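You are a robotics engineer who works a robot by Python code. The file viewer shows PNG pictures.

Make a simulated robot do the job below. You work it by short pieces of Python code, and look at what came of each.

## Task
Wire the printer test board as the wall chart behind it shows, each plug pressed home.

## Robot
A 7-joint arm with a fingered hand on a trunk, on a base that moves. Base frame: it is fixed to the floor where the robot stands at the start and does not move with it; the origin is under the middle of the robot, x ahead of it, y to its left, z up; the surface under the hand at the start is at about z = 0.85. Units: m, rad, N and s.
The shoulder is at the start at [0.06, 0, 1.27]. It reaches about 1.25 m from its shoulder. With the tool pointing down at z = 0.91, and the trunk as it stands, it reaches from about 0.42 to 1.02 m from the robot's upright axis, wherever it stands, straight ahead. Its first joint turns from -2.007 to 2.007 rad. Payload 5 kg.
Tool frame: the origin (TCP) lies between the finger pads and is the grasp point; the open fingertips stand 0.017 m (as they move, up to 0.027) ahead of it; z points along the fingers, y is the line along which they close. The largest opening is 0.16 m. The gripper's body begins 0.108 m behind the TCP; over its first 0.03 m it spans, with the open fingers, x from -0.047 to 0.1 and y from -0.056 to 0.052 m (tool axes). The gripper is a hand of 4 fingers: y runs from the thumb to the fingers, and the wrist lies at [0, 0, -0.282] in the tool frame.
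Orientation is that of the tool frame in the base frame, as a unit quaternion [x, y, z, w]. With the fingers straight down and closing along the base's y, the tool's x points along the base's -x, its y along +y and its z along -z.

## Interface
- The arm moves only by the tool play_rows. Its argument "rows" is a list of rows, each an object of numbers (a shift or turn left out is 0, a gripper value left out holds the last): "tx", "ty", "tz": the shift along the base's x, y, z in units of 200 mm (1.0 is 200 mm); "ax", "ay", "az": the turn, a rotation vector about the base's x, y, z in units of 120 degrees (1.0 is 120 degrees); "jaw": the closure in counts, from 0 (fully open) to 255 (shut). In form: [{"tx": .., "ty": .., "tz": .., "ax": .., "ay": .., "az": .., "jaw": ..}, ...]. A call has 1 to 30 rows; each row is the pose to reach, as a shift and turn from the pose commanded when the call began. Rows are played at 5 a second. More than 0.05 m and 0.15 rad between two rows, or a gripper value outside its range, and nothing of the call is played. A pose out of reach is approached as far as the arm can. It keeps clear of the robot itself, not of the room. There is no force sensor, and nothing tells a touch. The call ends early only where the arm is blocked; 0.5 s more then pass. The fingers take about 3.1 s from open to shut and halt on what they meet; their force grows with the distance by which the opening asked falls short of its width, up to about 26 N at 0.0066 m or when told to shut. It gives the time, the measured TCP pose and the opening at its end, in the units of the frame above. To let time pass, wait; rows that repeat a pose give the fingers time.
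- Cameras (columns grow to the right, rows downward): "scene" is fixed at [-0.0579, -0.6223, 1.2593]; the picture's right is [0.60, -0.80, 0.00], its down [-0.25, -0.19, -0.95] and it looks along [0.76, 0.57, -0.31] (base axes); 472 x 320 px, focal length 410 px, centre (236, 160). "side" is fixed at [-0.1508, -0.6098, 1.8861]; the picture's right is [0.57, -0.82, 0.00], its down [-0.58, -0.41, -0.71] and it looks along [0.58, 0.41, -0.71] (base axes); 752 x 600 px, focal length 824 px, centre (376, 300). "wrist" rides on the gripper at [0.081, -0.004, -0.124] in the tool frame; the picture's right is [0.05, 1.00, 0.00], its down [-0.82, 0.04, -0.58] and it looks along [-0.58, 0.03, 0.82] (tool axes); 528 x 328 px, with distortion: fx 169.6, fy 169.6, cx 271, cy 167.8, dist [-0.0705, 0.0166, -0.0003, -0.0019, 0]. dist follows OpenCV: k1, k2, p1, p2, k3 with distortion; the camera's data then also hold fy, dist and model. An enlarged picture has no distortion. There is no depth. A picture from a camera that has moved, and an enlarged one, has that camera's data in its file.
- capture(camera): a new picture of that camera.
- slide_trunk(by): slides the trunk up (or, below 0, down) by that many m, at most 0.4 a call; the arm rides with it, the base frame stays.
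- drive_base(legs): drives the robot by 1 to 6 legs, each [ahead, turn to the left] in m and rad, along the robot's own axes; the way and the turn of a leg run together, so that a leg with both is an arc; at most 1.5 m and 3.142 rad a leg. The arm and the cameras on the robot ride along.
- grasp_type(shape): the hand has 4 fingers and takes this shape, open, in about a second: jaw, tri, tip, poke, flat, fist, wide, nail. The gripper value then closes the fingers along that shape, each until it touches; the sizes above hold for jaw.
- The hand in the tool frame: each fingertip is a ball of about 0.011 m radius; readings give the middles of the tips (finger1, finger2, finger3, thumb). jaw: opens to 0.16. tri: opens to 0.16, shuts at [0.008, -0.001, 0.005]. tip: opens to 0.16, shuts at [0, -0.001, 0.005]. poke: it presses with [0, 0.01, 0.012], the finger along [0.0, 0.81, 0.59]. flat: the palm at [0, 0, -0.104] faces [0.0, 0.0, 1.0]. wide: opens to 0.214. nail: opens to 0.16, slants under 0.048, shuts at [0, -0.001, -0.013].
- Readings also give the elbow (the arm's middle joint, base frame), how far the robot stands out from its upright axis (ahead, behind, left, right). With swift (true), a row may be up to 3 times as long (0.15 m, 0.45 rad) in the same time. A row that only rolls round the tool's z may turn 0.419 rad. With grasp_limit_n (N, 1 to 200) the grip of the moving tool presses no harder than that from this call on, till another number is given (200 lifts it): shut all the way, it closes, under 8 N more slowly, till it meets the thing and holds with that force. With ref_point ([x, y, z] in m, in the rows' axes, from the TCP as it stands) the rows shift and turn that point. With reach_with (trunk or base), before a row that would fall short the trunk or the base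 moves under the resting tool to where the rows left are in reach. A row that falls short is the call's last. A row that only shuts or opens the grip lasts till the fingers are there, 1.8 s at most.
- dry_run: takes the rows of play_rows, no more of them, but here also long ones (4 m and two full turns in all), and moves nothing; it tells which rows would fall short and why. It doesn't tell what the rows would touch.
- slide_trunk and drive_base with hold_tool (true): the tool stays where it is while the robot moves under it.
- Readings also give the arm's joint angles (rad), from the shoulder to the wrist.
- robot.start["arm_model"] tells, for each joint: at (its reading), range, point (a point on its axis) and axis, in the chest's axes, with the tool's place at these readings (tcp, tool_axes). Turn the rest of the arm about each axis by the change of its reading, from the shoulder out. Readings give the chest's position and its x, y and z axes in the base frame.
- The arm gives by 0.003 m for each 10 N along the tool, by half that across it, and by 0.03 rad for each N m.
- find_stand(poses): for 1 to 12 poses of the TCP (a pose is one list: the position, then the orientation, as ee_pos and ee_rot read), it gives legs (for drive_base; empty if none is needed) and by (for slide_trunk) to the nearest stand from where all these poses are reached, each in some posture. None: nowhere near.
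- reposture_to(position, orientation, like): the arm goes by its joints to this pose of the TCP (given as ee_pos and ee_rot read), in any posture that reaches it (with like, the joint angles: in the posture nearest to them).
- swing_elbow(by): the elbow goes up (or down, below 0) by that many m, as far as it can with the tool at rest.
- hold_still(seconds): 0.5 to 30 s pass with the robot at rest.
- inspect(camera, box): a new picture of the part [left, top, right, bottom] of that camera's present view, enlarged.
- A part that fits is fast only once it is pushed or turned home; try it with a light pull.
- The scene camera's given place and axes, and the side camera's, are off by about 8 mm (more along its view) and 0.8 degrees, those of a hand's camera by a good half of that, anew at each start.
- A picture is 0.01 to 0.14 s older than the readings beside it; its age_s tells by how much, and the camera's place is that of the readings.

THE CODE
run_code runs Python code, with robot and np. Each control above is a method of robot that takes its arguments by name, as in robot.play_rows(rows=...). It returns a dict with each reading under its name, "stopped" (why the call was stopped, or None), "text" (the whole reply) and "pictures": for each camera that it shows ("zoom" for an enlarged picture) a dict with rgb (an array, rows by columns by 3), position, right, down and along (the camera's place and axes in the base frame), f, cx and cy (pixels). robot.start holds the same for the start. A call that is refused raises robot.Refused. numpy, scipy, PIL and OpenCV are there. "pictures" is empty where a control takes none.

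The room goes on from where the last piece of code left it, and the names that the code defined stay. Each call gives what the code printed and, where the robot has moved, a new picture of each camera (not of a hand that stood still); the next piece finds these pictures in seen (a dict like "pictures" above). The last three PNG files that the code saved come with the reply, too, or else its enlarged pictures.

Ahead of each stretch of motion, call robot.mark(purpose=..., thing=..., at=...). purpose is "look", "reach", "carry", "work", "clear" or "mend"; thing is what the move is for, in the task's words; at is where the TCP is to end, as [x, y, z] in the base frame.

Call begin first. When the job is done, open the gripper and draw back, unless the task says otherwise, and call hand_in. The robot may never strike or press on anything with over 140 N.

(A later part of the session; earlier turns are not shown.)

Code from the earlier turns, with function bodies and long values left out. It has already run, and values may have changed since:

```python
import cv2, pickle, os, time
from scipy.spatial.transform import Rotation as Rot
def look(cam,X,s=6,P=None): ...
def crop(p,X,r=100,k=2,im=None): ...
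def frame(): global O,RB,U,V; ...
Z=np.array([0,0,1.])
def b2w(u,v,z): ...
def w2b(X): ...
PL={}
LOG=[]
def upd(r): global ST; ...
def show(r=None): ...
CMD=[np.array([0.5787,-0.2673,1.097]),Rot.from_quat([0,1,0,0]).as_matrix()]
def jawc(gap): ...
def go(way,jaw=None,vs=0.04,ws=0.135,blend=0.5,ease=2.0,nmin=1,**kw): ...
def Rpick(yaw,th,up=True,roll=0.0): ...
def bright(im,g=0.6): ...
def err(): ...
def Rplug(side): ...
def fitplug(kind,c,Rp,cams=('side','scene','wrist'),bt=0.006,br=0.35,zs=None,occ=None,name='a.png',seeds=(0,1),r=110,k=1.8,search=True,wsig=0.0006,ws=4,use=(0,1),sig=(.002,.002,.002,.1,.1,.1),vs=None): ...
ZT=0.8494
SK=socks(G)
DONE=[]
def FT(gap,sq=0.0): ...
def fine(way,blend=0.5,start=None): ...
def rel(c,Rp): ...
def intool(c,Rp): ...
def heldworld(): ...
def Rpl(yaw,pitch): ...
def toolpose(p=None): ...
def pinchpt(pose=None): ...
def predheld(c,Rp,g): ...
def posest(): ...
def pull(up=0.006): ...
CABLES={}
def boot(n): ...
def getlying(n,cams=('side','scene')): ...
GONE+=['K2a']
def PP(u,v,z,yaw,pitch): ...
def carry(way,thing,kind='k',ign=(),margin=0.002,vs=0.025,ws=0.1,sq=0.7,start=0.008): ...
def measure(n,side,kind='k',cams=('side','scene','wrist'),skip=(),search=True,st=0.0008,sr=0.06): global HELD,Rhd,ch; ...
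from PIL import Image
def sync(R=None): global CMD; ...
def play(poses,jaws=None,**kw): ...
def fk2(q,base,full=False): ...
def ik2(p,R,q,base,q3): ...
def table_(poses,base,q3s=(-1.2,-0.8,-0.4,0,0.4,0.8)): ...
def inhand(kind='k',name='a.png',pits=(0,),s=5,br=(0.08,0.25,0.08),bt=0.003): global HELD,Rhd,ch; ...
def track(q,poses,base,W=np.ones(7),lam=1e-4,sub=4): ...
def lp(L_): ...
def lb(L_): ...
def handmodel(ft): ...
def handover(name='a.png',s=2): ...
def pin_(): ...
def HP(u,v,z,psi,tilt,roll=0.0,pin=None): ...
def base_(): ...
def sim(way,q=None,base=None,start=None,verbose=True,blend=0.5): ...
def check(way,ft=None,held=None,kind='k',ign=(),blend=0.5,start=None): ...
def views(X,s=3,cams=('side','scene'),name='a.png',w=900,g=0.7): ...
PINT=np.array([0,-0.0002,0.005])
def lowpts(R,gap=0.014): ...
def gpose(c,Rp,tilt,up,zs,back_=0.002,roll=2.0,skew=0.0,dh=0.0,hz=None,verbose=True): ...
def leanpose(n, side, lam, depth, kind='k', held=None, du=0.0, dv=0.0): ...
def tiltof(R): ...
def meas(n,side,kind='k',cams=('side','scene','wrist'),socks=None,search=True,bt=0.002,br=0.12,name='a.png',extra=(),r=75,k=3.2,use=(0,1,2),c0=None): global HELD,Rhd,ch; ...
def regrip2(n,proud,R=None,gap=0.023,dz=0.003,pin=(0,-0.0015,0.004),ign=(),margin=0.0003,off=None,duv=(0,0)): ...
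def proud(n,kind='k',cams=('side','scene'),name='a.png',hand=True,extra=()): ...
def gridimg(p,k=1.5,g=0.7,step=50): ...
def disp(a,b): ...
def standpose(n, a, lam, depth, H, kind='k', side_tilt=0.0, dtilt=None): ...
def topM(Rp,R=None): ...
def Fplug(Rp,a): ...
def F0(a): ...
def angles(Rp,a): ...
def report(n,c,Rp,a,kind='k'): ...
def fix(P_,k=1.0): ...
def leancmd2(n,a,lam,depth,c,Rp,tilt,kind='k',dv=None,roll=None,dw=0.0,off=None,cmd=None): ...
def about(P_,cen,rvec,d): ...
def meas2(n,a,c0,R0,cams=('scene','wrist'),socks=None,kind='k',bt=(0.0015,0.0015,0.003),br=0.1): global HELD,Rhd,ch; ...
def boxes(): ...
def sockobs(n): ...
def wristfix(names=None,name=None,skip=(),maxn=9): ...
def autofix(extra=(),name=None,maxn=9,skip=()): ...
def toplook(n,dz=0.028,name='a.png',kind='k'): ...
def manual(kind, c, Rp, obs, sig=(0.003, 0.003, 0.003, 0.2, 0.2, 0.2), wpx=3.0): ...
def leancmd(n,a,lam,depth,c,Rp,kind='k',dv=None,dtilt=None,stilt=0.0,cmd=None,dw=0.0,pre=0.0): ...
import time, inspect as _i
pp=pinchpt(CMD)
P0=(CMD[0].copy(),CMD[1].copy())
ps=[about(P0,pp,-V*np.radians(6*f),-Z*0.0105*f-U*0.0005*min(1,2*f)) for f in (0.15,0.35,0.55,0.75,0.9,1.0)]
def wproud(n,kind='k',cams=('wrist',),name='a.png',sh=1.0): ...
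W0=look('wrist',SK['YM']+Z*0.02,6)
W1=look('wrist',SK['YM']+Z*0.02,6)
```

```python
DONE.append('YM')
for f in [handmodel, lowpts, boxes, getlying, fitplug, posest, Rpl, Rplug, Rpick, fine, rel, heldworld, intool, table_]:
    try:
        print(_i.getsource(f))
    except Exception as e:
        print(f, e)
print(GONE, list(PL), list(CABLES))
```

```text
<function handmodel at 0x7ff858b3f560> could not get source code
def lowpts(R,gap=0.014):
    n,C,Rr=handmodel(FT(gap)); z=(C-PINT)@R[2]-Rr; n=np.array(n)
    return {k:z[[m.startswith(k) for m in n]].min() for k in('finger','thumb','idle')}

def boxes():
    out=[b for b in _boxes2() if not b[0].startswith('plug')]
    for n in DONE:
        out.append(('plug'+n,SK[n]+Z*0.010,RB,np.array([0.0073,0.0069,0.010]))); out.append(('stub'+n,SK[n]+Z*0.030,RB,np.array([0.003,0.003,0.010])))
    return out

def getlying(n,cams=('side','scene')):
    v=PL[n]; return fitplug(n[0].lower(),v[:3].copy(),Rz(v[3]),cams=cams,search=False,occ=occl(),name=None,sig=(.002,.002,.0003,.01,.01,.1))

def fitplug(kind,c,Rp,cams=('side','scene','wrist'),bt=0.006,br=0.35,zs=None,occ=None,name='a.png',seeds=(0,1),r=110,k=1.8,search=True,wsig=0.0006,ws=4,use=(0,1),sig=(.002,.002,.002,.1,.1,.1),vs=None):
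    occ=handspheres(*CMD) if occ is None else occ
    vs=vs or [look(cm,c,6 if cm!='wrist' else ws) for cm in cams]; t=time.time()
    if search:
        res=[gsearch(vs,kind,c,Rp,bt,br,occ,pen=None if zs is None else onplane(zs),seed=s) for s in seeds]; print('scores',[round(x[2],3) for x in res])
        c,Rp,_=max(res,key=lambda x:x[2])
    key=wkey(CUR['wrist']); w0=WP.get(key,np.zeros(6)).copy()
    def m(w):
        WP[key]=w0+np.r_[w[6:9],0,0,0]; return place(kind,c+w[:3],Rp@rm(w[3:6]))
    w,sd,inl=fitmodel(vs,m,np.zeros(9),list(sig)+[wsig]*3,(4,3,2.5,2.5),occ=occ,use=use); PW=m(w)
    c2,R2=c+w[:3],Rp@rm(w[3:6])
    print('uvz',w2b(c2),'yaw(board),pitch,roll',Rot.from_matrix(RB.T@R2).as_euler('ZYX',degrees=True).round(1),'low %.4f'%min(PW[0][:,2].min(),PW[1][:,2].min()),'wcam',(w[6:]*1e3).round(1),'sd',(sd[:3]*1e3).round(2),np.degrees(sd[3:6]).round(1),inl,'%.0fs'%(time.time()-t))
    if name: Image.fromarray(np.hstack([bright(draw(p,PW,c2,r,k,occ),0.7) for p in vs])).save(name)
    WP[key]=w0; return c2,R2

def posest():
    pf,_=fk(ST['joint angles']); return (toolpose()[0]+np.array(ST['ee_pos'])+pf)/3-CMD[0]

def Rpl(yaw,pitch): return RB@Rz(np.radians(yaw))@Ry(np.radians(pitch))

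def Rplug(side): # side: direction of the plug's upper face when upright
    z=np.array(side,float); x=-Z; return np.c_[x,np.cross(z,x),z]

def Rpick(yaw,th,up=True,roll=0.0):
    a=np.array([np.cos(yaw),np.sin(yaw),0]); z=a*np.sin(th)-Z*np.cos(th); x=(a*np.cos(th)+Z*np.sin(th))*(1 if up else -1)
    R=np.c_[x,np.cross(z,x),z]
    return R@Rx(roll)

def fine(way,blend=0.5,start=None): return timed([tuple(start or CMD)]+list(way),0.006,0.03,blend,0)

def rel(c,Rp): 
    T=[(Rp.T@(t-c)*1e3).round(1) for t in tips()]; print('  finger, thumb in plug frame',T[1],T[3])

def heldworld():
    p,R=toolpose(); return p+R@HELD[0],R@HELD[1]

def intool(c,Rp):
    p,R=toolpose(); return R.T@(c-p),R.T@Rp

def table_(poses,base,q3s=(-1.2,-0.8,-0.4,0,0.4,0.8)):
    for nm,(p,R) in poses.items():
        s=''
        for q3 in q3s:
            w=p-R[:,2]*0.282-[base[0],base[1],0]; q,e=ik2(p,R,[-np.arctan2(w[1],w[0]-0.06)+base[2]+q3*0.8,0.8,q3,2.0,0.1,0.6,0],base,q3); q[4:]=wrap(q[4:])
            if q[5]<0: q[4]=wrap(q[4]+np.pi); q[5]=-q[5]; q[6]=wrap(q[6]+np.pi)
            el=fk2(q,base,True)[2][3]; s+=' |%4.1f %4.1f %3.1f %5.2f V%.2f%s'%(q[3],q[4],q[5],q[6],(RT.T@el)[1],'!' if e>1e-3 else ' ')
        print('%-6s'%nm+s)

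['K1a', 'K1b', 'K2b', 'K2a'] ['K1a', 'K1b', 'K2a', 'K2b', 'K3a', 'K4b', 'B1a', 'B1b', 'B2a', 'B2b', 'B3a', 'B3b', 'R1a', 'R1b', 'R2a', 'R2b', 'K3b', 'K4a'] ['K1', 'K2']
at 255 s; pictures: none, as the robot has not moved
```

```python
n_,C_,R_=handmodel(FT(0.014))
import collections
d=collections.OrderedDict()
for a,b,c in zip(n_,C_,R_): d.setdefault(a,[]).append(np.r_[b,c])
for k,v in d.items():
    v=np.array(v); print(k,len(v),(v.min(0)*1e3).round(1),(v.max(0)*1e3).round(1))
for k in d:
    if 'nail' in k: print(k,(np.array(d[k])*1e3).round(1))
for t in (0,20,30,40,45,50,55,60):
    for roll in (0,2,4,6):
        R=HP(0,0,0,0,t,roll,PINT)[1]; a=lowpts(R); b=lowpts(R,0.024)
        print(t,roll,{k:round(v*1e3,1) for k,v in a.items()},{k:round(v*1e3,1) for k,v in b.items()})
for b in boxes(): print(b[0],w2b(b[1]).round(3),b[3].round(4))
```

```text
64(-13.2), 'thumb': np.float64(-17.5), 'idle': np.float64(9.2)}
30 0 {'finger': np.float64(-15.6), 'thumb': np.float64(-15.0), 'idle': np.float64(-9.8)} {'finger': np.float64(-15.6), 'thumb': np.float64(-14.7), 'idle': np.float64(-9.8)}
30 2 {'finger': np.float64(-15.0), 'thumb': np.float64(-15.8), 'idle': np.float64(-5.5)} {'finger': np.float64(-14.8), 'thumb': np.float64(-15.8), 'idle': np.float64(-5.5)}
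30 4 {'finger': np.float64(-14.3), 'thumb': np.float64(-16.7), 'idle': np.float64(-1.2)} {'finger': np.float64(-13.9), 'thumb': np.float64(-16.8), 'idle': np.float64(-1.2)}
30 6 {'finger': np.float64(-13.7), 'thumb': np.float64(-17.5), 'idle': np.float64(3.1)} {'finger': np.float64(-13.1), 'thumb': np.float64(-17.8), 'idle': np.float64(3.1)}
40 0 {'finger': np.float64(-15.0), 'thumb': np.float64(-14.8), 'idle': np.float64(-15.9)} {'finger': np.float64(-15.0), 'thumb': np.float64(-14.5), 'idle': np.float64(-15.9)}
40 2 {'finger': np.float64(-14.4), 'thumb': np.float64(-15.6), 'idle': np.float64(-11.6)} {'finger': np.float64(-14.2), 'thumb': np.float64(-15.6), 'idle': np.float64(-11.6)}
40 4 {'finger': np.float64(-13.8), 'thumb': np.float64(-16.4), 'idle': np.float64(-7.3)} {'finger': np.float64(-13.4), 'thumb': np.float64(-16.6), 'idle': np.float64(-7.3)}
40 6 {'finger': np.float64(-13.1), 'thumb': np.float64(-17.3), 'idle': np.float64(-3.0)} {'finger': np.float64(-12.5), 'thumb': np.float64(-17.6), 'idle': np.float64(-3.0)}
45 0 {'finger': np.float64(-14.5), 'thumb': np.float64(-14.5), 'idle': np.float64(-18.9)} {'finger': np.float64(-14.5), 'thumb': np.float64(-14.3), 'idle': np.float64(-18.9)}
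45 2 {'finger': np.float64(-13.9), 'thumb': np.float64(-15.4), 'idle': np.float64(-14.6)} {'finger': np.float64(-13.7), 'thumb': np.float64(-15.3), 'idle': np.float64(-14.6)}
45 4 {'finger': np.float64(-13.3), 'thumb': np.float64(-16.2), 'idle': np.float64(-10.3)} {'finger': np.float64(-12.9), 'thumb': np.float64(-16.4), 'idle': np.float64(-10.3)}
45 6 {'finger': np.float64(-12.7), 'thumb': np.float64(-17.0), 'idle': np.float64(-6.0)} {'finger': np.float64(-12.1), 'thumb': np.float64(-17.4), 'idle': np.float64(-6.0)}
50 0 {'finger': np.float64(-14.0), 'thumb': np.float64(-14.2), 'idle': np.float64(-21.9)} {'finger': np.float64(-14.0), 'thumb': np.float64(-13.9), 'idle': np.float64(-21.9)}
50 2 {'finger': np.float64(-13.4), 'thumb': np.float64(-15.0), 'idle': np.float64(-17.6)} {'finger': np.float64(-13.2), 'thumb': np.float64(-15.0), 'idle': np.float64(-17.6)}
50 4 {'finger': np.float64(-12.8), 'thumb': np.float64(-15.8), 'idle': np.float64(-13.3)} {'finger': np.float64(-12.4), 'thumb': np.float64(-16.0), 'idle': np.float64(-13.3)}
50 6 {'finger': np.float64(-12.1), 'thumb': np.float64(-16.6), 'idle': np.float64(-9.0)} {'finger': np.float64(-11.5), 'thumb': np.float64(-17.0), 'idle': np.float64(-9.0)}
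55 0 {'finger': np.float64(-13.3), 'thumb': np.float64(-13.7), 'idle': np.float64(-24.8)} {'finger': np.float64(-13.3), 'thumb': np.float64(-13.5), 'idle': np.float64(-24.8)}
55 2 {'finger': np.float64(-12.7), 'thumb': np.float64(-14.5), 'idle': np.float64(-20.5)} {'finger': np.float64(-12.5), 'thumb': np.float64(-14.5), 'idle': np.float64(-20.5)}
55 4 {'finger': np.float64(-12.1), 'thumb': np.float64(-15.4), 'idle': np.float64(-16.1)} {'finger': np.float64(-11.7), 'thumb': np.float64(-15.6), 'idle': np.float64(-16.1)}
55 6 {'finger': np.float64(-11.5), 'thumb': np.float64(-16.2), 'idle': np.float64(-11.8)} {'finger': np.float64(-10.9), 'thumb': np.float64(-16.6), 'idle': np.float64(-11.8)}
60 0 {'finger': np.float64(-12.6), 'thumb': np.float64(-13.1), 'idle': np.float64(-27.5)} {'finger': np.float64(-12.6), 'thumb': np.float64(-13.0), 'idle': np.float64(-27.5)}
60 2 {'finger': np.float64(-12.0), 'thumb': np.float64(-14.0), 'idle': np.float64(-23.2)} {'finger': np.float64(-11.8), 'thumb': np.float64(-14.0), 'idle': np.float64(-23.2)}
60 4 {'finger': np.float64(-11.4), 'thumb': np.float64(-14.8), 'idle': np.float64(-18.9)} {'finger': np.float64(-11.0), 'thumb': np.float64(-15.0), 'idle': np.float64(-18.9)}
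60 6 {'finger': np.float64(-10.7), 'thumb': np.float64(-15.6), 'idle': np.float64(-14.6)} {'finger': np.float64(-10.1), 'thumb': np.float64(-16.0), 'idle': np.float64(-14.6)}
table [ 0.131 -0.059  0.425] [0.297  0.401  0.4247]
backwall [ 0.627 -0.415  1.5  ] [0.1725 1.25   1.5   ]
chart [ 0.455 -0.047  1.169] [0.026  0.2605 0.231 ]
leftwall [-0.399  0.559  1.5  ] [1.15   0.2285 1.5   ]
shelf [ 0.363 -0.703  1.39 ] [0.15  0.475 0.06 ]
board [0.084 0.    0.834] [0.1445 0.27   0.0308]
pcb [-0.008 -0.     0.837] [0.042 0.18  0.034]
sockM1 [-0.     0.144  0.843] [0.011  0.011  0.0428]
icM1 [0.023 0.144 0.838] [0.006  0.006  0.0353]
sockM2 [0.    0.108 0.843] [0.011  0.011  0.0428]
icM2 [0.023 0.108 0.838] [0.006  0.006  0.0353]
sockM3 [-0.     0.072  0.843] [0.011  0.011  0.0428]
icM3 [0.023 0.072 0.838] [0.006  0.006  0.0353]
sockM4 [0.    0.036 0.843] [0.011  0.011  0.0428]
icM4 [0.023 0.036 0.838] [0.006  0.006  0.0353]
sockS1 [0.    0.    0.843] [0.011  0.011  0.0428]
icS1 [ 0.023 -0.     0.838] [0.006  0.006  0.0353]
sockS2 [-0.    -0.036  0.843] [0.011  0.011  0.0428]
icS2 [ 0.023 -0.036  0.838] [0.006  0.006  0.0353]
sockS3 [ 0.    -0.072  0.843] [0.011  0.011  0.0428]
icS3 [ 0.023 -0.072  0.838] [0.006  0.006  0.0353]
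sockP1 [-0.    -0.108  0.843] [0.011  0.011  0.0428]
icP1 [ 0.023 -0.108  0.838] [0.006  0.006  0.0353]
sockP2 [ 0.    -0.144  0.843] [0.011  0.011  0.0428]
icP2 [ 0.023 -0.144  0.838] [0.006  0.006  0.0353]
sockXM [0.117 0.224 0.843] [0.011  0.011  0.0428]
motorXM [0.175 0.224 0.851] [0.0215 0.021  0.051 ]
shaftXM [0.175 0.224 0.862] [0.0035 0.003  0.0615]
sockYM [0.117 0.168 0.843] [0.011  0.011  0.0428]
motorYM [0.175 0.168 0.851] [0.0215 0.021  0.051 ]
shaftYM [0.175 0.168 0.862] [0.0035 0.003  0.0615]
sockZM [0.117 0.112 0.843] [0.011  0.011  0.0428]
motorZM [0.175 0.112 0.851] [0.0215 0.021  0.051 ]
shaftZM [0.175 0.112 0.862] [0.0035 0.003  0.0615]
sockFM [0.117 0.056 0.843] [0.011  0.011  0.0428]
motorFM [0.175 0.056 0.851] [0.0215 0.021  0.051 ]
shaftFM [0.175 0.056 0.862] [0.0035 0.003  0.0615]
sockXS [ 0.117 -0.     0.843] [0.011  0.011  0.0428]
switchXS [ 0.164 -0.     0.843] [0.008 0.012 0.04 ]
swbXS [ 0.164 -0.     0.835] [0.012 0.02  0.032]
sockYS [ 0.117 -0.056  0.843] [0.011  0.011  0.0428]
switchYS [ 0.164 -0.056  0.843] [0.008 0.012 0.04 ]
swbYS [ 0.164 -0.056  0.835] [0.012 0.02  0.032]
sockZS [ 0.117 -0.112  0.843] [0.011  0.011  0.0428]
switchZS [ 0.164 -0.112  0.843] [0.008 0.012 0.04 ]
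swbZS [ 0.164 -0.112  0.835] [0.012 0.02  0.032]
sockFAN [ 0.117 -0.168  0.843] [0.011  0.011  0.0428]
fan [ 0.174 -0.168  0.84 ] [0.0215 0.021  0.037 ]
sockHEAT [ 0.117 -0.224  0.843] [0.011  0.011  0.0428]
heater [ 0.173 -0.224  0.846] [0.013 0.012 0.043]
hb [ 0.174 -0.224  0.836] [0.0215 0.021  0.0335]
lyingK3a [0.35  0.129 0.856] [0.018  0.0075 0.007 ]
lyingK4b [ 0.405 -0.33   0.856] [0.018  0.0075 0.007 ]
lyingB1a [-0.061 -0.356  0.856] [0.018  0.0075 0.007 ]
lyingB1b [ 0.254 -0.349  0.856] [0.018  0.0075 0.007 ]
lyingB2a [ 0.023 -0.413  0.856] [0.018  0.0075 0.007 ]
lyingB2b [ 0.338 -0.401  0.856] [0.018  0.0075 0.007 ]
lyingB3a [0.301 0.234 0.856] [0.018  0.0075 0.007 ]
lyingB3b [ 0.31  -0.081  0.856] [0.018  0.0075 0.007 ]
lyingR1a [0.272 0.115 0.856] [0.018  0.0075 0.007 ]
lyingR1b [ 0.285 -0.2    0.856] [0.018  0.0075 0.007 ]
lyingR2a [-0.119  0.297  0.856] [0.018  0.0075 0.007 ]
lyingR2b [0.197 0.318 0.856] [0.018  0.0075 0.007 ]
lyingK3b [ 0.356 -0.186  0.856] [0.018  0.0075 0.007 ]
lyingK4a [ 0.385 -0.015  0.856] [0.018  0.0075 0.007 ]
plugM2 [0.    0.108 0.896] [0.0073 0.0069 0.01  ]
stubM2 [0.    0.108 0.916] [0.003 0.003 0.01 ]
plugXM [0.117 0.224 0.896] [0.0073 0.0069 0.01  ]
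stubXM [0.117 0.224 0.916] [0.003 0.003 0.01 ]
plugM1 [-0.     0.144  0.896] [0.0073 0.0069 0.01  ]
stubM1 [-0.     0.144  0.916] [0.003 0.003 0.01 ]
plugYM [0.117 0.168 0.896] [0.0073 0.0069 0.01  ]
stubYM [0.117 0.168 0.916] [0.003 0.003 0.01 ]
at 255 s; pictures: none, as the robot has not moved
```

```python
print(len(LOG), LOG[-1].keys())
def psitilt(R):
    y=R[:,1]; psi=np.degrees(np.arctan2(y@U,-(y@V))); return psi,tiltof(R),np.degrees(np.arcsin(y[2]))
for i,L in enumerate(LOG):
    try:
        st=L.get('st',L); p=np.array(st['ee_pos']); R=Rot.from_quat(st['ee_rot']).as_matrix()
        print(i,'%.0f'%st['clock'],' '.join('%.3f'%x for x in w2b(p+R@PINT)),'psi %.0f tilt %.0f roll %.0f'%psitilt(R),st['finger_gap'])
    except Exception as e:
        print(i,e); break
```

```text
97 dict_keys(['stopped', 'clock', 'ee_pos', 'ee_rot', 'finger_gap', 'shape', 'fingertips', 'joint angles', 'elbow', "joints allow a turn about the tool's z of", 'trunk travel left (down, up)', 'robot x, y, heading', 'stands out', 'chest position', 'chest axes', 'cmd', 'wr'])
0 1 0.121 -0.301 1.092 psi -163 tilt 0 roll 0 0.1601
1 4 -0.127 -0.291 0.901 psi -92 tilt 45 roll -0 0.0307
2 6 -0.124 -0.290 0.865 psi -93 tilt 45 roll 1 0.0313
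3 7 -0.123 -0.290 0.864 psi -93 tilt 45 roll 2 0.0207
4 8 -0.124 -0.285 0.909 psi -93 tilt 45 roll 2 0.0154
5 12 0.003 0.138 0.925 psi -86 tilt -45 roll 5 0.0
6 14 -0.018 0.139 0.995 psi -86 tilt -44 roll 5 0.0277
7 22 -0.131 0.080 0.934 psi -11 tilt -38 roll 2 0.0276
8 25 0.004 -0.028 0.910 psi -1 tilt 8 roll 3 0.089
9 28 0.092 -0.002 0.880 psi 1 tilt 7 roll 2 0.0905
10 29 0.098 0.006 0.881 psi 1 tilt 7 roll 2 0.0844
11 33 -0.158 0.119 0.886 psi -52 tilt -40 roll 2 0.0277
12 34 -0.157 0.123 0.865 psi -50 tilt -40 roll 2 0.0277
13 36 -0.157 0.124 0.865 psi -50 tilt -40 roll 2 0.0116
14 37 -0.132 0.134 0.873 psi -50 tilt -40 roll 2 0.0099
15 39 -0.132 0.134 0.873 psi -50 tilt -40 roll 2 0.0099
16 42 -0.167 0.204 1.080 psi -4 tilt -30 roll 2 0.0102
17 46 -0.089 0.130 1.126 psi 55 tilt 10 roll 3 0.0104
18 53 0.003 0.098 0.919 psi 87 tilt 55 roll 3 0.0107
19 55 0.003 0.098 0.908 psi 86 tilt 56 roll 4 0.011
20 57 0.004 0.097 0.903 psi 88 tilt 34 roll 5 0.0111
21 58 0.004 0.097 0.898 psi 88 tilt 34 roll 6 0.0113
22 60 0.001 0.109 0.903 psi 89 tilt 15 roll 7 0.024
23 61 0.001 0.109 0.901 psi 89 tilt 15 roll 7 0.0124
24 62 0.001 0.110 0.897 psi 89 tilt 15 roll 7 0.0131
25 64 0.002 0.111 0.900 psi 89 tilt 15 roll 7 0.0131
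26 65 0.002 0.111 0.900 psi 89 tilt 15 roll 7 0.0274
27 70 -0.095 0.231 0.887 psi 16 tilt -11 roll 3 0.0271
28 70 -0.096 0.231 0.867 psi 17 tilt -11 roll 3 0.0274
29 72 -0.096 0.231 0.867 psi 17 tilt -11 roll 3 0.0092
30 77 0.109 0.222 0.915 psi -2 tilt 69 roll 4 0.0078
31 79 0.110 0.223 0.907 psi -4 tilt 72 roll 4 0.0078
32 81 0.111 0.223 0.902 psi -0 tilt 34 roll 6 0.0068
33 83 0.110 0.224 0.899 psi -0 tilt 34 roll 6 0.0063
34 84 0.117 0.223 0.902 psi -1 tilt 22 roll 5 0.0241
35 86 0.119 0.222 0.903 psi -1 tilt 22 roll 5 0.016
36 88 0.119 0.224 0.897 psi -1 tilt 22 roll 5 0.0162
37 89 0.117 0.224 0.901 psi -1 tilt 22 roll 5 0.0125
38 90 0.117 0.224 0.901 psi -1 tilt 22 roll 5 0.0281
39 93 0.056 0.163 1.069 psi -10 tilt 5 roll 3 0.0282
40 98 0.336 -0.307 0.866 psi 0 tilt 39 roll 2 0.0286
41 100 0.337 -0.308 0.866 psi 1 tilt 39 roll 2 0.0132
42 106 -0.030 -0.097 1.182 psi -22 tilt -6 roll 2 0.0131
43 112 -0.001 0.137 0.920 psi -89 tilt -51 roll 1 0.0001
44 129 -0.200 0.150 1.025 psi -90 tilt -0 roll 3 0.028
45 130 -0.200 0.150 1.025 psi -90 tilt -0 roll 3 0.1599
46 133 -0.130 0.051 1.045 psi 0 tilt -0 roll 2 0.0224
47 136 -0.543 -0.078 1.045 psi -0 tilt -0 roll 3 0.0223
48 141 -0.544 -0.078 0.646 psi 0 tilt -0 roll 3 0.0223
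49 145 -0.617 0.212 0.065 psi 4 tilt 0 roll 0 0.0249
50 146 -0.616 0.216 0.051 psi 6 tilt 0 roll 0 0.0249
51 149 -0.616 0.215 0.051 psi 6 tilt 0 roll 0 0.0249
52 150 -0.619 0.219 -0.006 psi 10 tilt -0 roll 1 0.0249
53 151 -0.619 0.219 -0.006 psi 10 tilt -0 roll 1 0.0249
54 152 -0.618 0.216 -0.005 psi 10 tilt -0 roll 1 0.0118
55 154 -0.617 0.217 0.026 psi 10 tilt -0 roll 1 0.0115
56 158 -0.462 0.026 0.516 psi -8 tilt -0 roll -0 0.0096
57 167 -0.463 0.026 0.914 psi -8 tilt -0 roll -0 0.0095
58 171 -0.464 0.027 1.114 psi -8 tilt -0 roll -0 0.0092
59 178 -0.469 -0.103 1.201 psi -90 tilt -38 roll -0 0.0092
60 182 -0.119 0.008 1.201 psi -90 tilt -38 roll -0 0.0092
61 190 -0.130 0.231 0.859 psi -90 tilt -30 roll 0 0.0093
62 191 -0.131 0.232 0.851 psi -90 tilt -30 roll 0 0.0093
63 193 -0.130 0.232 0.851 psi -90 tilt -30 roll 0 0.0282
64 194 -0.131 0.223 0.897 psi -88 tilt -42 roll 2 0.0282
65 195 -0.131 0.223 0.897 psi -88 tilt -42 roll 2 0.1581
66 199 -0.128 0.225 0.864 psi -89 tilt -52 roll -0 0.029
67 200 -0.128 0.224 0.863 psi -89 tilt -52 roll -1 0.0097
68 205 -0.003 0.139 0.914 psi -90 tilt 25 roll -1 0.0102
69 207 -0.003 0.139 0.908 psi -91 tilt 27 roll 5 0.0101
70 209 -0.004 0.149 0.899 psi -90 tilt 16 roll 5 0.011
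71 211 -0.002 0.148 0.898 psi -90 tilt 16 roll 5 0.0096
72 213 -0.003 0.142 0.904 psi -90 tilt 16 roll 5 0.0231
73 215 -0.002 0.143 0.906 psi -90 tilt 16 roll 5 0.0149
74 217 -0.001 0.143 0.900 psi -90 tilt 16 roll 5 0.0149
75 218 -0.000 0.144 0.902 psi -90 tilt 16 roll 5 0.0146
76 219 0.000 0.143 0.900 psi -90 tilt 16 roll 5 0.0126
77 221 -0.001 0.142 0.903 psi -90 tilt 16 roll 5 0.0113
78 223 0.000 0.142 0.901 psi -90 tilt 16 roll 5 0.0254
79 226 -0.120 -0.073 0.875 psi -103 tilt 48 roll -0 0.0254
80 228 -0.120 -0.077 0.864 psi -104 tilt 48 roll -0 0.0256
81 229 -0.119 -0.077 0.864 psi -103 tilt 48 roll -0 0.0094
82 236 0.113 0.167 0.921 psi -1 tilt -9 roll 2 0.007
83 237 0.115 0.169 0.910 psi -2 tilt -14 roll 8 0.0074
84 239 0.114 0.168 0.909 psi -1 tilt -13 roll 2 0.0074
85 240 0.113 0.167 0.908 psi -2 tilt -18 roll 2 0.0074
86 242 0.123 0.166 0.905 psi -0 tilt 14 roll 3 0.0073
87 243 0.122 0.167 0.903 psi -0 tilt 14 roll 6 0.0059
88 245 0.122 0.167 0.905 psi -0 tilt 35 roll 5 0.0046
89 246 0.123 0.169 0.904 psi -0 tilt 35 roll 5 0.0045
90 247 0.125 0.168 0.902 psi 0 tilt 35 roll 5 0.005
91 249 0.120 0.166 0.909 psi -0 tilt 33 roll 4 0.0221
92 250 0.114 0.168 0.912 psi -0 tilt 33 roll 4 0.0155
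93 251 0.116 0.169 0.912 psi -0 tilt 33 roll 4 0.0126
94 253 0.124 0.167 0.908 psi -2 tilt 17 roll 1 0.0125
95 254 0.123 0.168 0.901 psi -2 tilt 23 roll 1 0.0126
96 255 0.123 0.167 0.903 psi -2 tilt 23 roll 1 0.0116
at 255 s; pictures: none, as the robot has not moved
```

```python
for i in (3,4,13,14,41,42,52,53,54,55,56,60,62,63,67,68,73,74,81,82,93,96):
    L=LOG[i]; f=np.array(L['fingertips'])*1e3; print(i,L['shape'],L['finger_gap'],f[1].round(1),f[3].round(1),'d %.1f'%np.linalg.norm(f[1]-f[3]),f[0].round(1))
T=[bright(LOG[i]['wr']['rgb'][40:300,100:450],0.6) for i in (53,60,62,63)]
T=[cv2.resize(t,None,fx=1.8,fy=1.8,interpolation=cv2.INTER_CUBIC) for t in T]
Image.fromarray(np.vstack([np.hstack(T[:2]),np.hstack(T[2:])])).save('a.png')
for k,v in d.items():
    v=np.array(v); print(k,len(v),(v.min(0)*1e3).round(0),(v.max(0)*1e3).round(0))
print(np.array(d['fingernail'])*1e3)
```

```text
3 tip 0.0207 [-0.3 12.   1.8] [ -0.8 -19.8   1.7] d 31.8 [ 30.4 106.9  -0.8]
4 tip 0.0154 [ 0.2 12.2  4. ] [  0.1 -20.2   3.4] d 32.4 [30.4 95.5  3.8]
13 tip 0.0116 [ 0.3 13.1  6.1] [ -0.4 -19.9   3.6] d 33.1 [ 30.5 120.9 -11.9]
14 tip 0.0099 [-0.4 13.8  7.2] [ -0.4 -19.9   3.6] d 33.9 [ 29.5 110.2  -3.3]
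41 tip 0.0132 [-0.5 14.4  5.8] [ -0.3 -19.4   3.5] d 33.9 [ 29.5 113.6  -6. ]
42 tip 0.0131 [-0.5 14.4  5.8] [  0.3 -19.4   2.5] d 34.0 [ 30.5 100.1   2.2]
52 nail 0.0249 [  0.2  22.5 -12.2] [ -0.2 -25.8 -14.2] d 48.3 [ 30.3 124.8 -14.5]
53 nail 0.0249 [  0.2  22.5 -12.2] [ -0.2 -25.8 -14.2] d 48.3 [ 30.3 124.8 -14.5]
54 nail 0.0118 [  0.   14.8 -12.3] [ -0.3 -19.  -13.5] d 33.8 [ 29.7 114.9  -6.3]
55 nail 0.0115 [  0.   14.8 -12.3] [ -0.3 -19.  -13.5] d 33.8 [29.8 99.8  1.7]
56 nail 0.0096 [ -0.1  15.1 -12. ] [ -0.3 -19.  -13.5] d 34.1 [29.8 95.3  5. ]
60 nail 0.0092 [ -0.1  15.1 -12. ] [ -0.3 -19.  -13.5] d 34.1 [29.1 94.2  5.5]
62 nail 0.0093 [ -0.1  15.1 -12. ] [ -0.3 -19.  -13.5] d 34.1 [29.1 94.2  5.5]
63 nail 0.0282 [ -0.1  23.7 -11.9] [ -0.1 -26.9 -13.9] d 50.6 [ 29.7 120.2 -11.5]
67 tip 0.0097 [ 0.3 11.6  5.1] [  0.4 -22.    5. ] d 33.6 [ 29.5 110.8  -5.2]
68 tip 0.0102 [ 0.6 13.7  6.9] [  0.3 -20.7   3.9] d 34.5 [ 29.9 106.   -0.9]
73 tip 0.0149 [-0.1 13.8  5.2] [  0.4 -17.6   3.3] d 31.5 [ 29.7 100.6   3.3]
74 tip 0.0149 [-0.1 13.8  5.2] [  0.4 -17.6   3.3] d 31.5 [30.8 95.   4.8]
81 tip 0.0094 [-0.3 14.2  6.2] [ -0.2 -18.9   4. ] d 33.2 [ 29.7 110.2  -2.8]
82 tip 0.007 [-0.3 15.1  6.6] [  0.7 -18.1   4.5] d 33.3 [ 30.6 103.1   0.1]
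93 tip 0.0126 [ 1.  13.2  5. ] [  0.3 -17.6   3.7] d 30.8 [30.2 95.9  3.2]
96 tip 0.0116 [ 0.2 16.4  7.3] [  1.2 -17.5   4. ] d 34.1 [ 30.3 105.8  -1.2]
Traceback (most recent call last):
  File "code164", line 4, in <module>
    T=[bright(LOG[i]['wr']['rgb'][40:300,100:450],0.6) for i in (53,60,62,63)]
              ~~~~~~~~~~~~^^^^^^^
KeyError: 'rgb'
at 255 s; pictures: none, as the robot has not moved
```

```python
for k,v in d.items():
    v=np.array(v); print(k,len(v),(v.min(0)*1e3).round(0),(v.max(0)*1e3).round(0))
CABLES.clear()
LY={}
for n in ('K3b','K3a'): LY[n]=getlying(n)
def pickscan(c,Rp,zs,n,ups=(True,False),tilts=(0,10,20,30,40,50,55,60,65),rolls=(0,2,4,6),skews=(-12,0,12),gap=0.024,mn=0.001,back_=0.004,ign=(),show_=True,top=14):
    out=[]
    for up in ups:
        for t in tilts:
            for ro in rolls:
                for sk in skews:
                    R=gpose(c,Rp,t,up,zs,back_,ro,sk,verbose=False)[1]; g=gpose(c,Rp,t,up,zs,back_,ro,sk,verbose=False)
                    names,C,Rr=handmodel(FT(gap)); X=C@g[1].T+g[0]; worst=(9,'')
                    act=np.array([m.startswith(('finger','thumb')) for m in names])
                    for bn,cb,Rb,h in boxes():
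                        if bn=='lying'+n or any(bn.startswith(i) for i in ign): continue
                        q=np.abs((X-cb)@Rb)-h; dd=np.linalg.norm(np.maximum(q,0),axis=-1)+np.minimum(q.max(-1),0)-Rr
                        if abs(cb[2]+h[2]-zs)<0.001: dd=np.where(act,9,dd)
                        j=dd.argmin()
                        if dd[j]<worst[0]: worst=(dd[j],names[j]+'/'+bn)
                    hz=(g[0]+g[1]@PINT)[2]-zs
                    out.append((up,t,ro,sk,hz,worst))
    ok=[o for o in out if o[5][0]>mn]; ok.sort(key=lambda o:(o[4]+abs(o[3])*2e-5))
    if show_:
        for o in (ok[:top] if ok else sorted(out,key=lambda o:-o[5][0])[:top]): print('  up' if o[0] else '  down','tilt %d roll %d skew %d pinch %.1f clear %.1f %s'%(o[1],o[2],o[3],o[4]*1e3,o[5][0]*1e3,o[5][1]))
    return out
for n in LY: print(n); o=pickscan(*LY[n],ZT,n,top=8)
```

```text
finger 4 [  0.  17. -10.  10.] [ 0. 38.  6. 10.]
fingermid 5 [  0.  38. -50.  11.] [  0.  56. -10.  11.]
fingerprox 7 [   0.   33. -110.   11.] [  0.  56. -50.  11.]
fingernail 2 [-6. 17. 19.  1.] [ 6. 17. 19.  1.]
fingerDIP 16 [ -9.  26. -22.   1.] [ 9. 49.  2.  1.]
fingerPIP 16 [ -9.  44. -62.   1.] [  9.  69. -38.   1.]
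thumb 4 [  0. -34. -18.  12.] [  0. -19.   4.  12.]
thumbmid 5 [  0. -60. -54.  13.] [  0. -34. -18.  13.]
thumbprox 7 [   0.  -60. -105.   13.] [  0. -29. -54.  13.]
thumbnail 2 [ -7. -25.  17.   1.] [  7. -25.  17.   1.]
thumbDIP 16 [-11. -47. -31.   1.] [ 11. -20.  -4.   1.]
thumbPIP 16 [-11. -74. -68.   1.] [ 11. -46. -39.   1.]
idle 26 [ -30.   35. -110.   11.] [ 30. 123. -14.  11.]
idlePIP 2 [-30.  78. -63.  14.] [ 30.  78. -63.  14.]
idleDIP 2 [-30. 105. -34.  14.] [ 30. 105. -34.  14.]
palm 18 [ -25.  -35. -150.   23.] [  25.   30. -126.   23.]
camera 2 [  65.   -4. -140.   12.] [  88.   -4. -138.   20.]
wrist 3 [   0.    0. -282.   42.] [   0.    0. -190.   68.]
uvz [ 0.3561 -0.1859  0.8562] yaw(board),pitch,roll [-88.7   0.    0. ] low 0.8495 wcam [0. 0. 0.] sd [0.23 0.12 0.17] [0.5 0.4 0.7] [(98, 0.8), (63, 0.92)] 2s
uvz [0.3504 0.1294 0.8562] yaw(board),pitch,roll [90.8  0.  -0.1] low 0.8495 wcam [0. 0. 0.] sd [0.28 0.2  0.21] [0.5 0.5 0.7] [(87, 0.82), (50, 0.82)] 2s
K3b
  up tilt 0 roll 2 skew 0 pinch 14.0 clear 2.0 wrist/chart
  up tilt 0 roll 2 skew -12 pinch 14.0 clear 2.3 wrist/chart
  up tilt 0 roll 2 skew 12 pinch 14.0 clear 2.2 wrist/chart
  up tilt 0 roll 0 skew 0 pinch 14.6 clear 7.5 idle/board
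  up tilt 0 roll 0 skew -12 pinch 14.6 clear 7.1 idle/board
  up tilt 0 roll 0 skew 12 pinch 14.6 clear 7.1 idle/board
  up tilt 10 roll 2 skew 12 pinch 15.0 clear 6.2 idle/board
  up tilt 10 roll 0 skew 0 pinch 15.4 clear 2.9 idle/board
K3a
  down tilt 0 roll 0 skew 0 pinch 14.6 clear 1.7 thumbPIP/backwall
  down tilt 0 roll 0 skew -12 pinch 14.6 clear 1.5 thumbPIP/backwall
  down tilt 0 roll 0 skew 12 pinch 14.6 clear 1.2 thumbPIP/backwall
  down tilt 10 roll 2 skew -12 pinch 15.0 clear 2.0 thumbPIP/backwall
  down tilt 10 roll 0 skew 0 pinch 15.4 clear 2.0 thumbPIP/backwall
  down tilt 10 roll 0 skew -12 pinch 15.4 clear 2.3 idle/board
  down tilt 20 roll 4 skew -12 pinch 16.6 clear 2.7 thumbPIP/backwall
  down tilt 30 roll 6 skew -12 pinch 17.9 clear 3.6 thumbPIP/backwall
at 255 s; pictures: 1131_zoom.png, 1132_zoom.png, 1133_zoom.png
```

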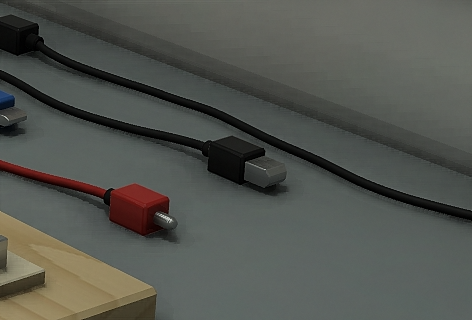

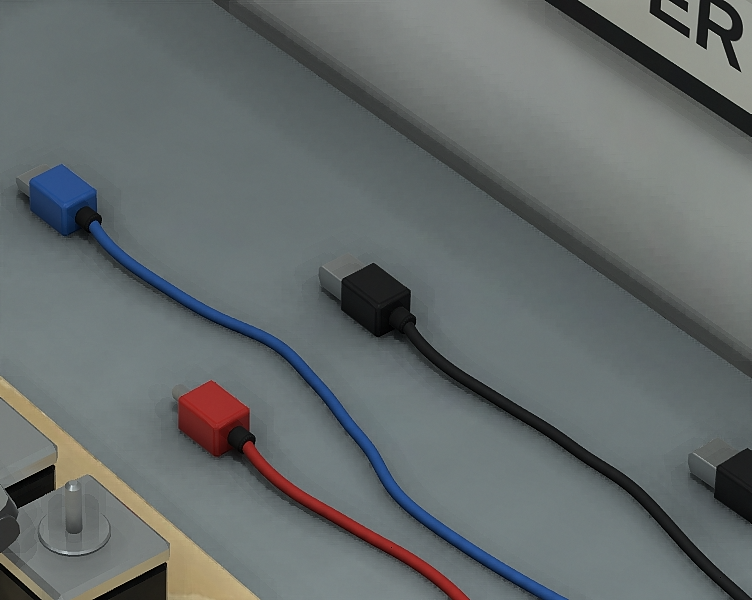

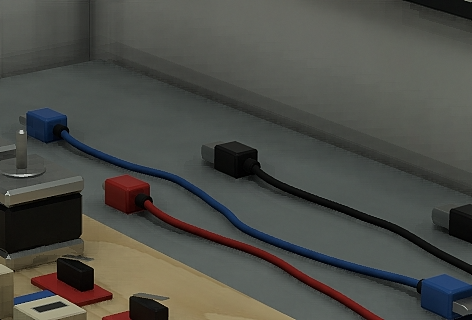

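```python
for u in (-0.115,-0.125,-0.135):
    print('u',u); c=b2w(u,-0.09,ZT+0.0067); o=pickscan(c,Rpl(-90,0),ZT,'x',ups=(True,),tilts=(55,60,65,70),rolls=(-2,0,2),skews=(0,),top=3)
    c=b2w(u,0.22,ZT+0.0067); o=pickscan(c,Rpl(90,0),ZT,'x',ups=(False,),tilts=(40,45,50,53,56),rolls=(-2,0,2),skews=(0,),top=2)
def sockscan(n,psis=(-90,0,90),tilts=range(-50,61,10),dz=0.0145,sq=1.0,off=0.0):
    for psi in psis:
        s=''
        for t in tilts:
            R=HP(0,0,0,psi,t,0,PINT)[1]; p=SK[n]+Z*dz-R@PINT
            names,C,Rr=handmodel(FT(0.009,sq)); X=C@R.T+p; worst=(9,'')
            for bn,cb,Rb,h in boxes():
                q=np.abs((X-cb)@Rb)-h; dd=np.linalg.norm(np.maximum(q,0),axis=-1)+np.minimum(q.max(-1),0)-Rr; j=dd.argmin()
                if bn.endswith(n) and bn.startswith(('sock','plug','stub')): continue
                if dd[j]<worst[0]: worst=(dd[j],names[j][:7]+'/'+bn[:7])
            s+=' %d:%.0f%s'%(t,worst[0]*1e3,'('+worst[1]+')' if worst[0]<0.001 else '')
        print(n,psi,s)
for n in ('M3','M4','ZM','FM'): sockscan(n)
```

```text
u -0.115
  up tilt 65 roll -2 skew 0 pinch 12.6 clear 2.5 thumbDIP/board
  up tilt 60 roll 0 skew 0 pinch 13.1 clear 2.4 thumbDIP/board
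  up tilt 60 roll -2 skew 0 pinch 13.5 clear 3.0 thumbDIP/board
  down tilt 53 roll 0 skew 0 pinch 13.9 clear 4.1 thumbDIP/board
  down tilt 56 roll -2 skew 0 pinch 14.1 clear 1.2 camera/table
u -0.125
  up tilt 70 roll -2 skew 0 pinch 11.7 clear 1.5 thumbPIP/pcb
  up tilt 65 roll 0 skew 0 pinch 12.5 clear 3.8 thumbPIP/pcb
  up tilt 65 roll -2 skew 0 pinch 12.6 clear 5.4 thumbPIP/pcb
  down tilt 53 roll 0 skew 0 pinch 13.9 clear 9.7 camera/table
  down tilt 56 roll -2 skew 0 pinch 14.1 clear 1.2 camera/table
u -0.135
  up tilt 70 roll -2 skew 0 pinch 11.7 clear 5.2 thumbPIP/board
  up tilt 70 roll 0 skew 0 pinch 11.9 clear 3.4 thumbPIP/board
  up tilt 65 roll 0 skew 0 pinch 12.5 clear 7.3 thumbPIP/board
  down tilt 53 roll 0 skew 0 pinch 13.9 clear 9.7 camera/table
  down tilt 56 roll -2 skew 0 pinch 14.1 clear 1.2 camera/table
M3 -90  -50:12 -40:12 -30:11 -20:12 -10:12 0:13 10:12 20:12 30:11 40:12 50:-11(wrist/leftwal) 60:-39(wrist/leftwal)
M3 0  -50:-6(thumb/plugM2) -40:-5(thumb/plugM2) -30:-4(thumb/plugM2) -20:-8(thumbmi/stubM2) -10:-11(thumbmi/stubM2) 0:-11(thumbmi/stubM2) 10:-11(thumbmi/stubM2) 20:-8(thumbmi/stubM2) 30:-4(thumb/plugM2) 40:-5(thumb/plugM2) 50:-6(thumb/plugM2) 60:-7(idle/pcb)
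M3 90  -50:-11(wrist/leftwal) -40:0(idle/sockZM) -30:-1(idle/sockZM) -20:0(idle/sockZM) -10:3 0:7 10:4 20:0(idle/sockFM) 30:-1(idle/sockFM) 40:-1(idle/sockFM) 50:-1(idle/sockFM) 60:-1(idle/sockFM)
M4 -90  -50:12 -40:12 -30:11 -20:12 -10:12 0:13 10:12 20:12 30:11 40:12 50:12 60:-3(wrist/leftwal)
M4 0  -50:-6(camera/shaftFM) -40:-1(idle/icS3) -30:2 -20:2 -10:3 0:3 10:3 20:2 30:2 40:-0(idle/pcb) 50:-4(idle/pcb) 60:-7(idle/pcb)
M4 90  -50:-1(idle/sockFM) -40:-1(idle/sockFM) -30:-1(idle/sockFM) -20:0(idle/sockFM) -10:3 0:7 10:3 20:0(idle/sockXS) 30:-1(idle/sockXS) 40:-1(idle/sockXS) 50:0(idle/sockXS) 60:-1(idle/board)
ZM -90  -50:-4(idle/pcb) -40:-0(thumbDI/motorZM) -30:-1(idle/sockM3) -20:0(idle/sockM3) -10:3 0:3 10:3 20:0(idle/sockM1) 30:-1(idle/sockM1) 40:-10(wrist/leftwal) 50:-45(wrist/leftwal) 60:-74(wrist/leftwal)
ZM 0  -50:-11(idle/motorFM) -40:-7(idlePIP/shaftFM) -30:-6(idleDIP/motorFM) -20:-1(idleDIP/motorFM) -10:3 0:3 10:3 20:4 30:5 40:3 50:-1(idle/sockXS) 60:-4(idle/sockXS)
ZM 90  -50:-45(wrist/leftwal) -40:-10(wrist/leftwal) -30:-7(idleDIP/motorYM) -20:-1(idleDIP/motorYM) -10:-1(fingerD/motorZM) 0:-0(fingerD/motorZM) 10:-1(fingerD/motorZM) 20:-1(idleDIP/motorFM) 30:-7(idleDIP/motorFM) 40:-9(idleDIP/motorFM) 50:-11(idle/motorFM) 60:-14(idle/motorFM)
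FM -90  -50:-7(idle/icM4) -40:-3(idle/icM4) -30:-1(idle/sockM4) -20:0(idle/sockM4) -10:3 0:4 10:4 20:0(idle/sockM3) 30:-1(idle/sockM3) 40:-3(idle/icM3) 50:-7(idle/icM3) 60:-18(wrist/leftwal)
FM 0  -50:-1(idle/sockYS) -40:3 -30:3 -20:3 -10:6 0:10 10:11 20:8 30:5 40:3 50:-1(idle/sockYS) 60:-4(idle/sockYS)
FM 90  -50:-19(camera/stubXM) -40:-9(idleDIP/motorZM) -30:-7(idleDIP/motorZM) -20:-1(idleDIP/motorZM) -10:-1(fingerD/motorFM) 0:-0(fingerD/motorFM) 10:-1(fingerD/motorFM) 20:-1(fingerD/motorFM) 30:-2(fingerD/motorFM) 40:-4(fingerD/motorFM) 50:-6(fingerD/motorFM) 60:-8(fingerD/motorFM)
at 255 s; pictures: none, as the robot has not moved
```

```python
c,Rp=LY['K3b']; g=gpose(c,Rp,0,True,ZT,0.002,0.7,0); print(psitilt(g[1]))
p0,R0=CMD
way=[(p0+Z*0.045+U*0.010,R0),HP(0.19,0.10,1.00,-15,18,1,PINT),HP(0.30,-0.12,0.99,-80,3,1,PINT),(g[0]+Z*0.06-U*0.006,g[1]),(g[0]+Z*0.008,g[1])]
print(check(way,FT(0.024),ign=[('thumb','plugYM'),('finger','plugYM'),('thumb','stubYM'),('finger','stubYM')]))
o=sim(way+[g]); print(ST['stands out'])
```

```text
pinch 14.4 mm over surface, 7.6 over plug axis; lowest {'finger': np.float64(-0.0), 'thumb': np.float64(1.0), 'idle': np.float64(23.6)} thetap 0
(np.float64(-88.73094826740882), np.float64(-2.864428126808995e-18), np.float64(0.7))
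  clearance mm: thumbmid/stubXM 3.5@0, thumb/stubXM 4.0@0, thumbPIP/chart 4.7@89, thumbDIP/stubXM 5.4@1, thumbprox/chart 6.4@89, finger/lyingK3b 6.7@90 of 91
  cables: []
  sim end [ 0.51  1.42  0.6   0.92  2.41 -0.99  0.34] err 0.0000 margin j5 0.45 maxstep 0.06 elbow Vt -0.11..0.11
  dry 16 rows: every row is in reach
(np.float64(0.0034602553778585333), True)
  sim end [ 0.51  1.43  0.6   0.91  2.41 -0.98  0.34] err 0.0000 margin j5 0.45 maxstep 0.06 elbow Vt -0.11..0.11
[0.831, 0.31, 0.35, 0.35]
at 255 s; pictures: scene, wrist, side
```

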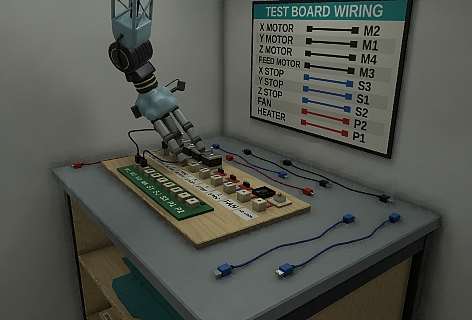

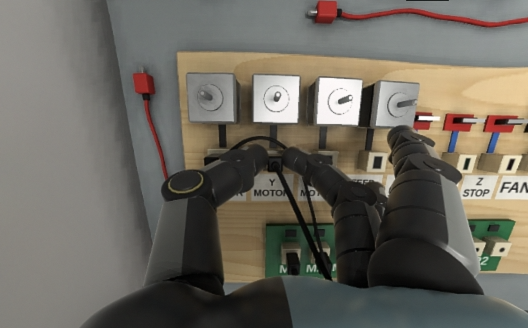

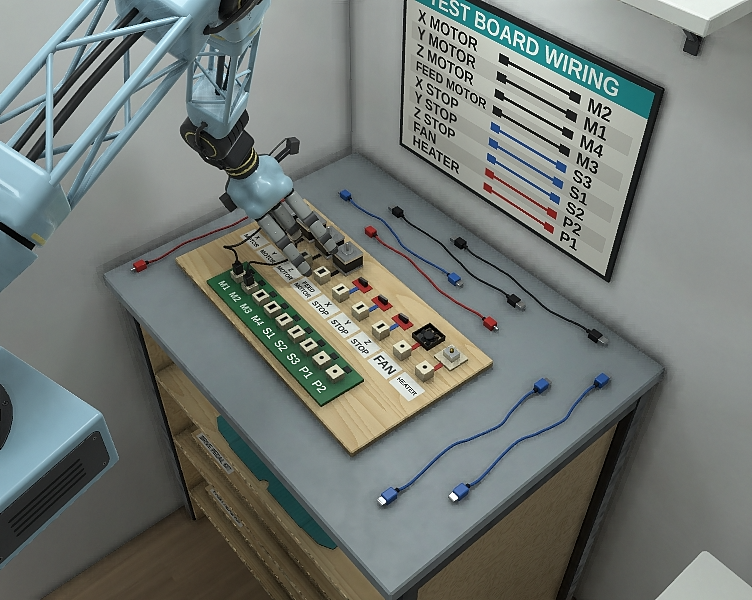

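```python
p0,R0=CMD[0].copy(),CMD[1].copy()
robot.mark(purpose='clear',thing='black plug in Y MOTOR',at=(p0+Z*0.03+U*0.007).tolist())
play([(p0,R0),(p0+Z*0.004+U*0.001,R0),(p0+Z*0.015+U*0.004,R0),(p0+Z*0.032+U*0.008,R0)],jawc(0.023),grasp_limit_n=20)
way=[(p0+Z*0.055+U*0.014,R0),HP(0.19,0.10,1.00,-15,18,1,PINT),HP(0.29,-0.12,0.99,-80,3,1,PINT),(g[0]+Z*0.06-U*0.018,g[1]),(g[0]+Z*0.020-U*0.004,g[1])]
robot.mark(purpose='reach',thing='third black lead',at=g[0].tolist())
go(way,vs=0.04,ws=0.13,ease=2.5); show(); err()
for n in ('YM','XM'): proud(n,name=None)
views(c+Z*0.05,3,('side','scene','wrist'),w=700)
```

```text
t 261.2 stop None pos [0.8369, -0.2232, 0.8876] rot [-0.601, 0.799, 0.006, -0.003] gap 0.0234
 tips [[0.03, 0.1237, -0.0136], [0.0, 0.0215, 0.0058], [-0.03, 0.1254, -0.015], [-0.0002, -0.0242, 0.0046]]
 q [0.52, 1.398, 0.607, 0.949, 2.407, -0.991, 0.351] elbow [0.437, -0.2251, 1.399]
 cam-derived - cmd (mm, board axes) [ 1.22  2.65 -1.48] deg [ 0.34 -0.02  0.04]  ee-cmd [ 2.12  0.74 -1.24] [ 0.14  0.06 -0.06]
  YM proud 0.3 mm off [ 0.2 -0.1] [0.  0.1 0.1] [(73, 0.26), (48, 0.85)] all [(np.float64(0.1), 54), (np.float64(0.2), 55), (np.float64(0.3), 59), (np.float64(6.7), 34)]
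  XM proud 0.8 mm off [-0.8  0.6] [-0.5 -1.5  0.5] [(71, 0.59), (44, 0.89)] all [(np.float64(0.8), 81), (np.float64(0.9), 79), (np.float64(0.9), 79), (np.float64(6.8), 33)]
at 261 s; pictures: scene, wrist, side, a.png
```

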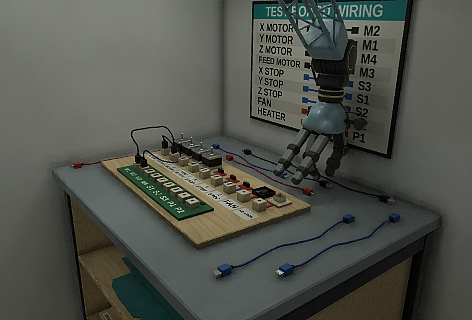

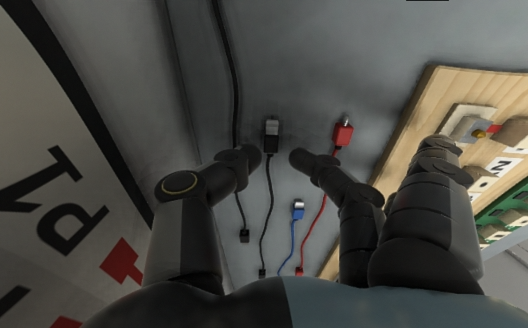

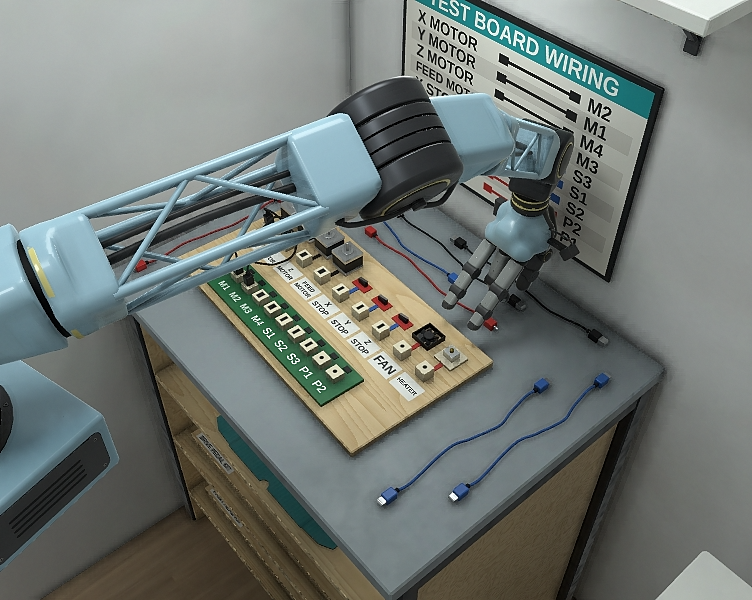

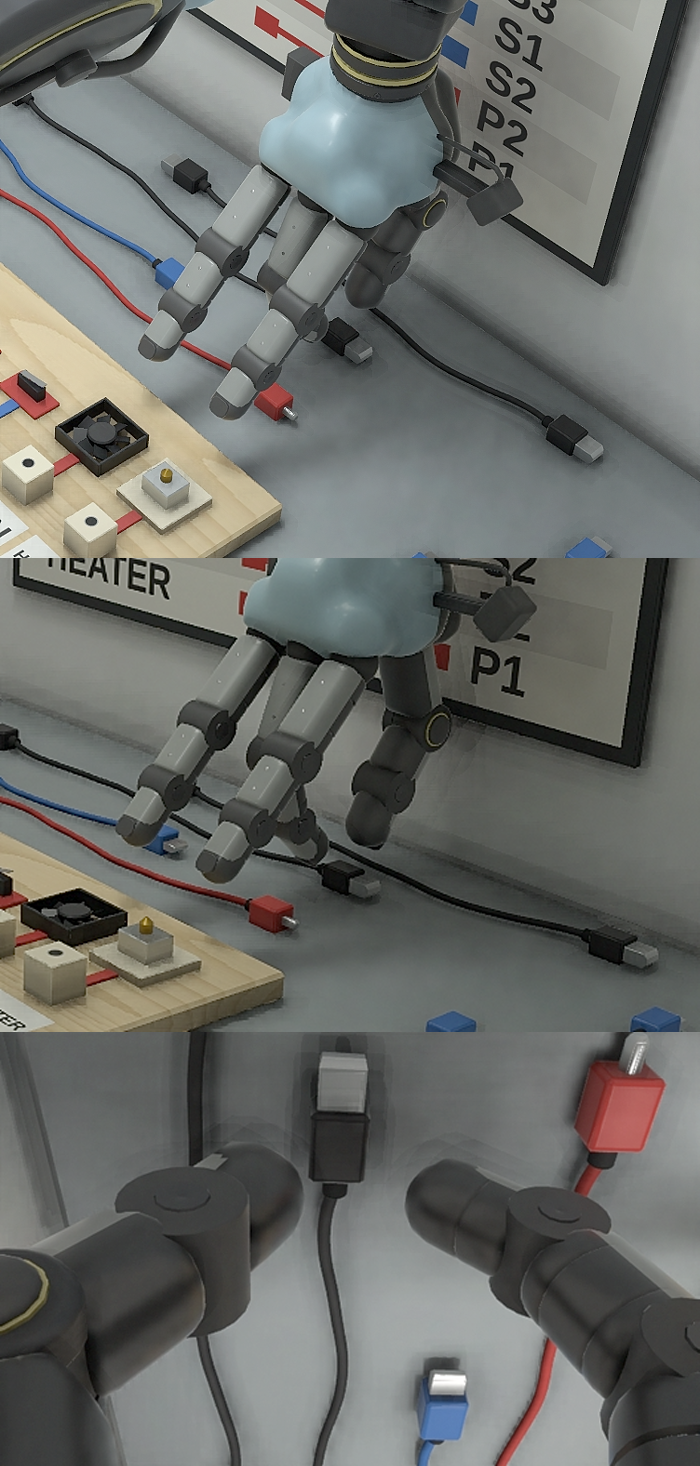

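```python
def grab(g,force=5,down=0.0005,off=None,thing=None):
    off=posest() if off is None else off; print('  off',(off@RB*1e3).round(1))
    pg=g[0]-off-Z*down; p0=CMD[0].copy(); dz=(p0-pg)[2]; h=(p0-pg)-Z*dz
    fr=(0.62,0.28,0.07,0) if dz>0.012 else (0.45,0.1,0)
    ps=[(pg+Z*dz*f+h*max(0,(f-0.28)/0.72),g[1]) for f in fr]
    play(ps); print('  at grasp rel. plan',((CMD[0]+posest()-g[0])@RB*1e3).round(1))
    play([(pg,g[1])],255,grasp_limit_n=force); show()
grab(g); GONE+=['K3a','K3b']
HELD=predheld(*LY['K3b'],toolpose()); inhand(br=(0.08,0.12,0.08))
```

```text
off [ 1.6  1.7 -1.5]
  at grasp rel. plan [-1.5 -0.6  0.5]
t 263.2 stop None pos [0.8371, -0.2259, 0.8695] rot [-0.602, 0.799, 0.006, -0.002] gap 0.0105
 tips [[0.0299, 0.1161, -0.0079], [-0.0002, 0.0165, 0.0061], [-0.0296, 0.1209, -0.011], [0.0001, -0.0178, 0.0039]]
 q [0.517, 1.429, 0.606, 0.922, 2.4, -0.984, 0.342] elbow [0.4421, -0.2227, 1.3868]
uvz [ 0.3544 -0.1846  0.8552] yaw(board),pitch,roll [-89.5   2.   -0.4] low 0.8482 wcam [0. 0. 0.] sd [0.1  0.51 0.8 ] [0.8 2.  0.3] [(149, 0.74)] 1s
  finger, thumb in plug frame [ -1.5 -16.9   7.7] [-1.8 17.4  9.7]
  score 0.62 thetap 1.7
at 263 s; pictures: scene, wrist, side, a.png
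```

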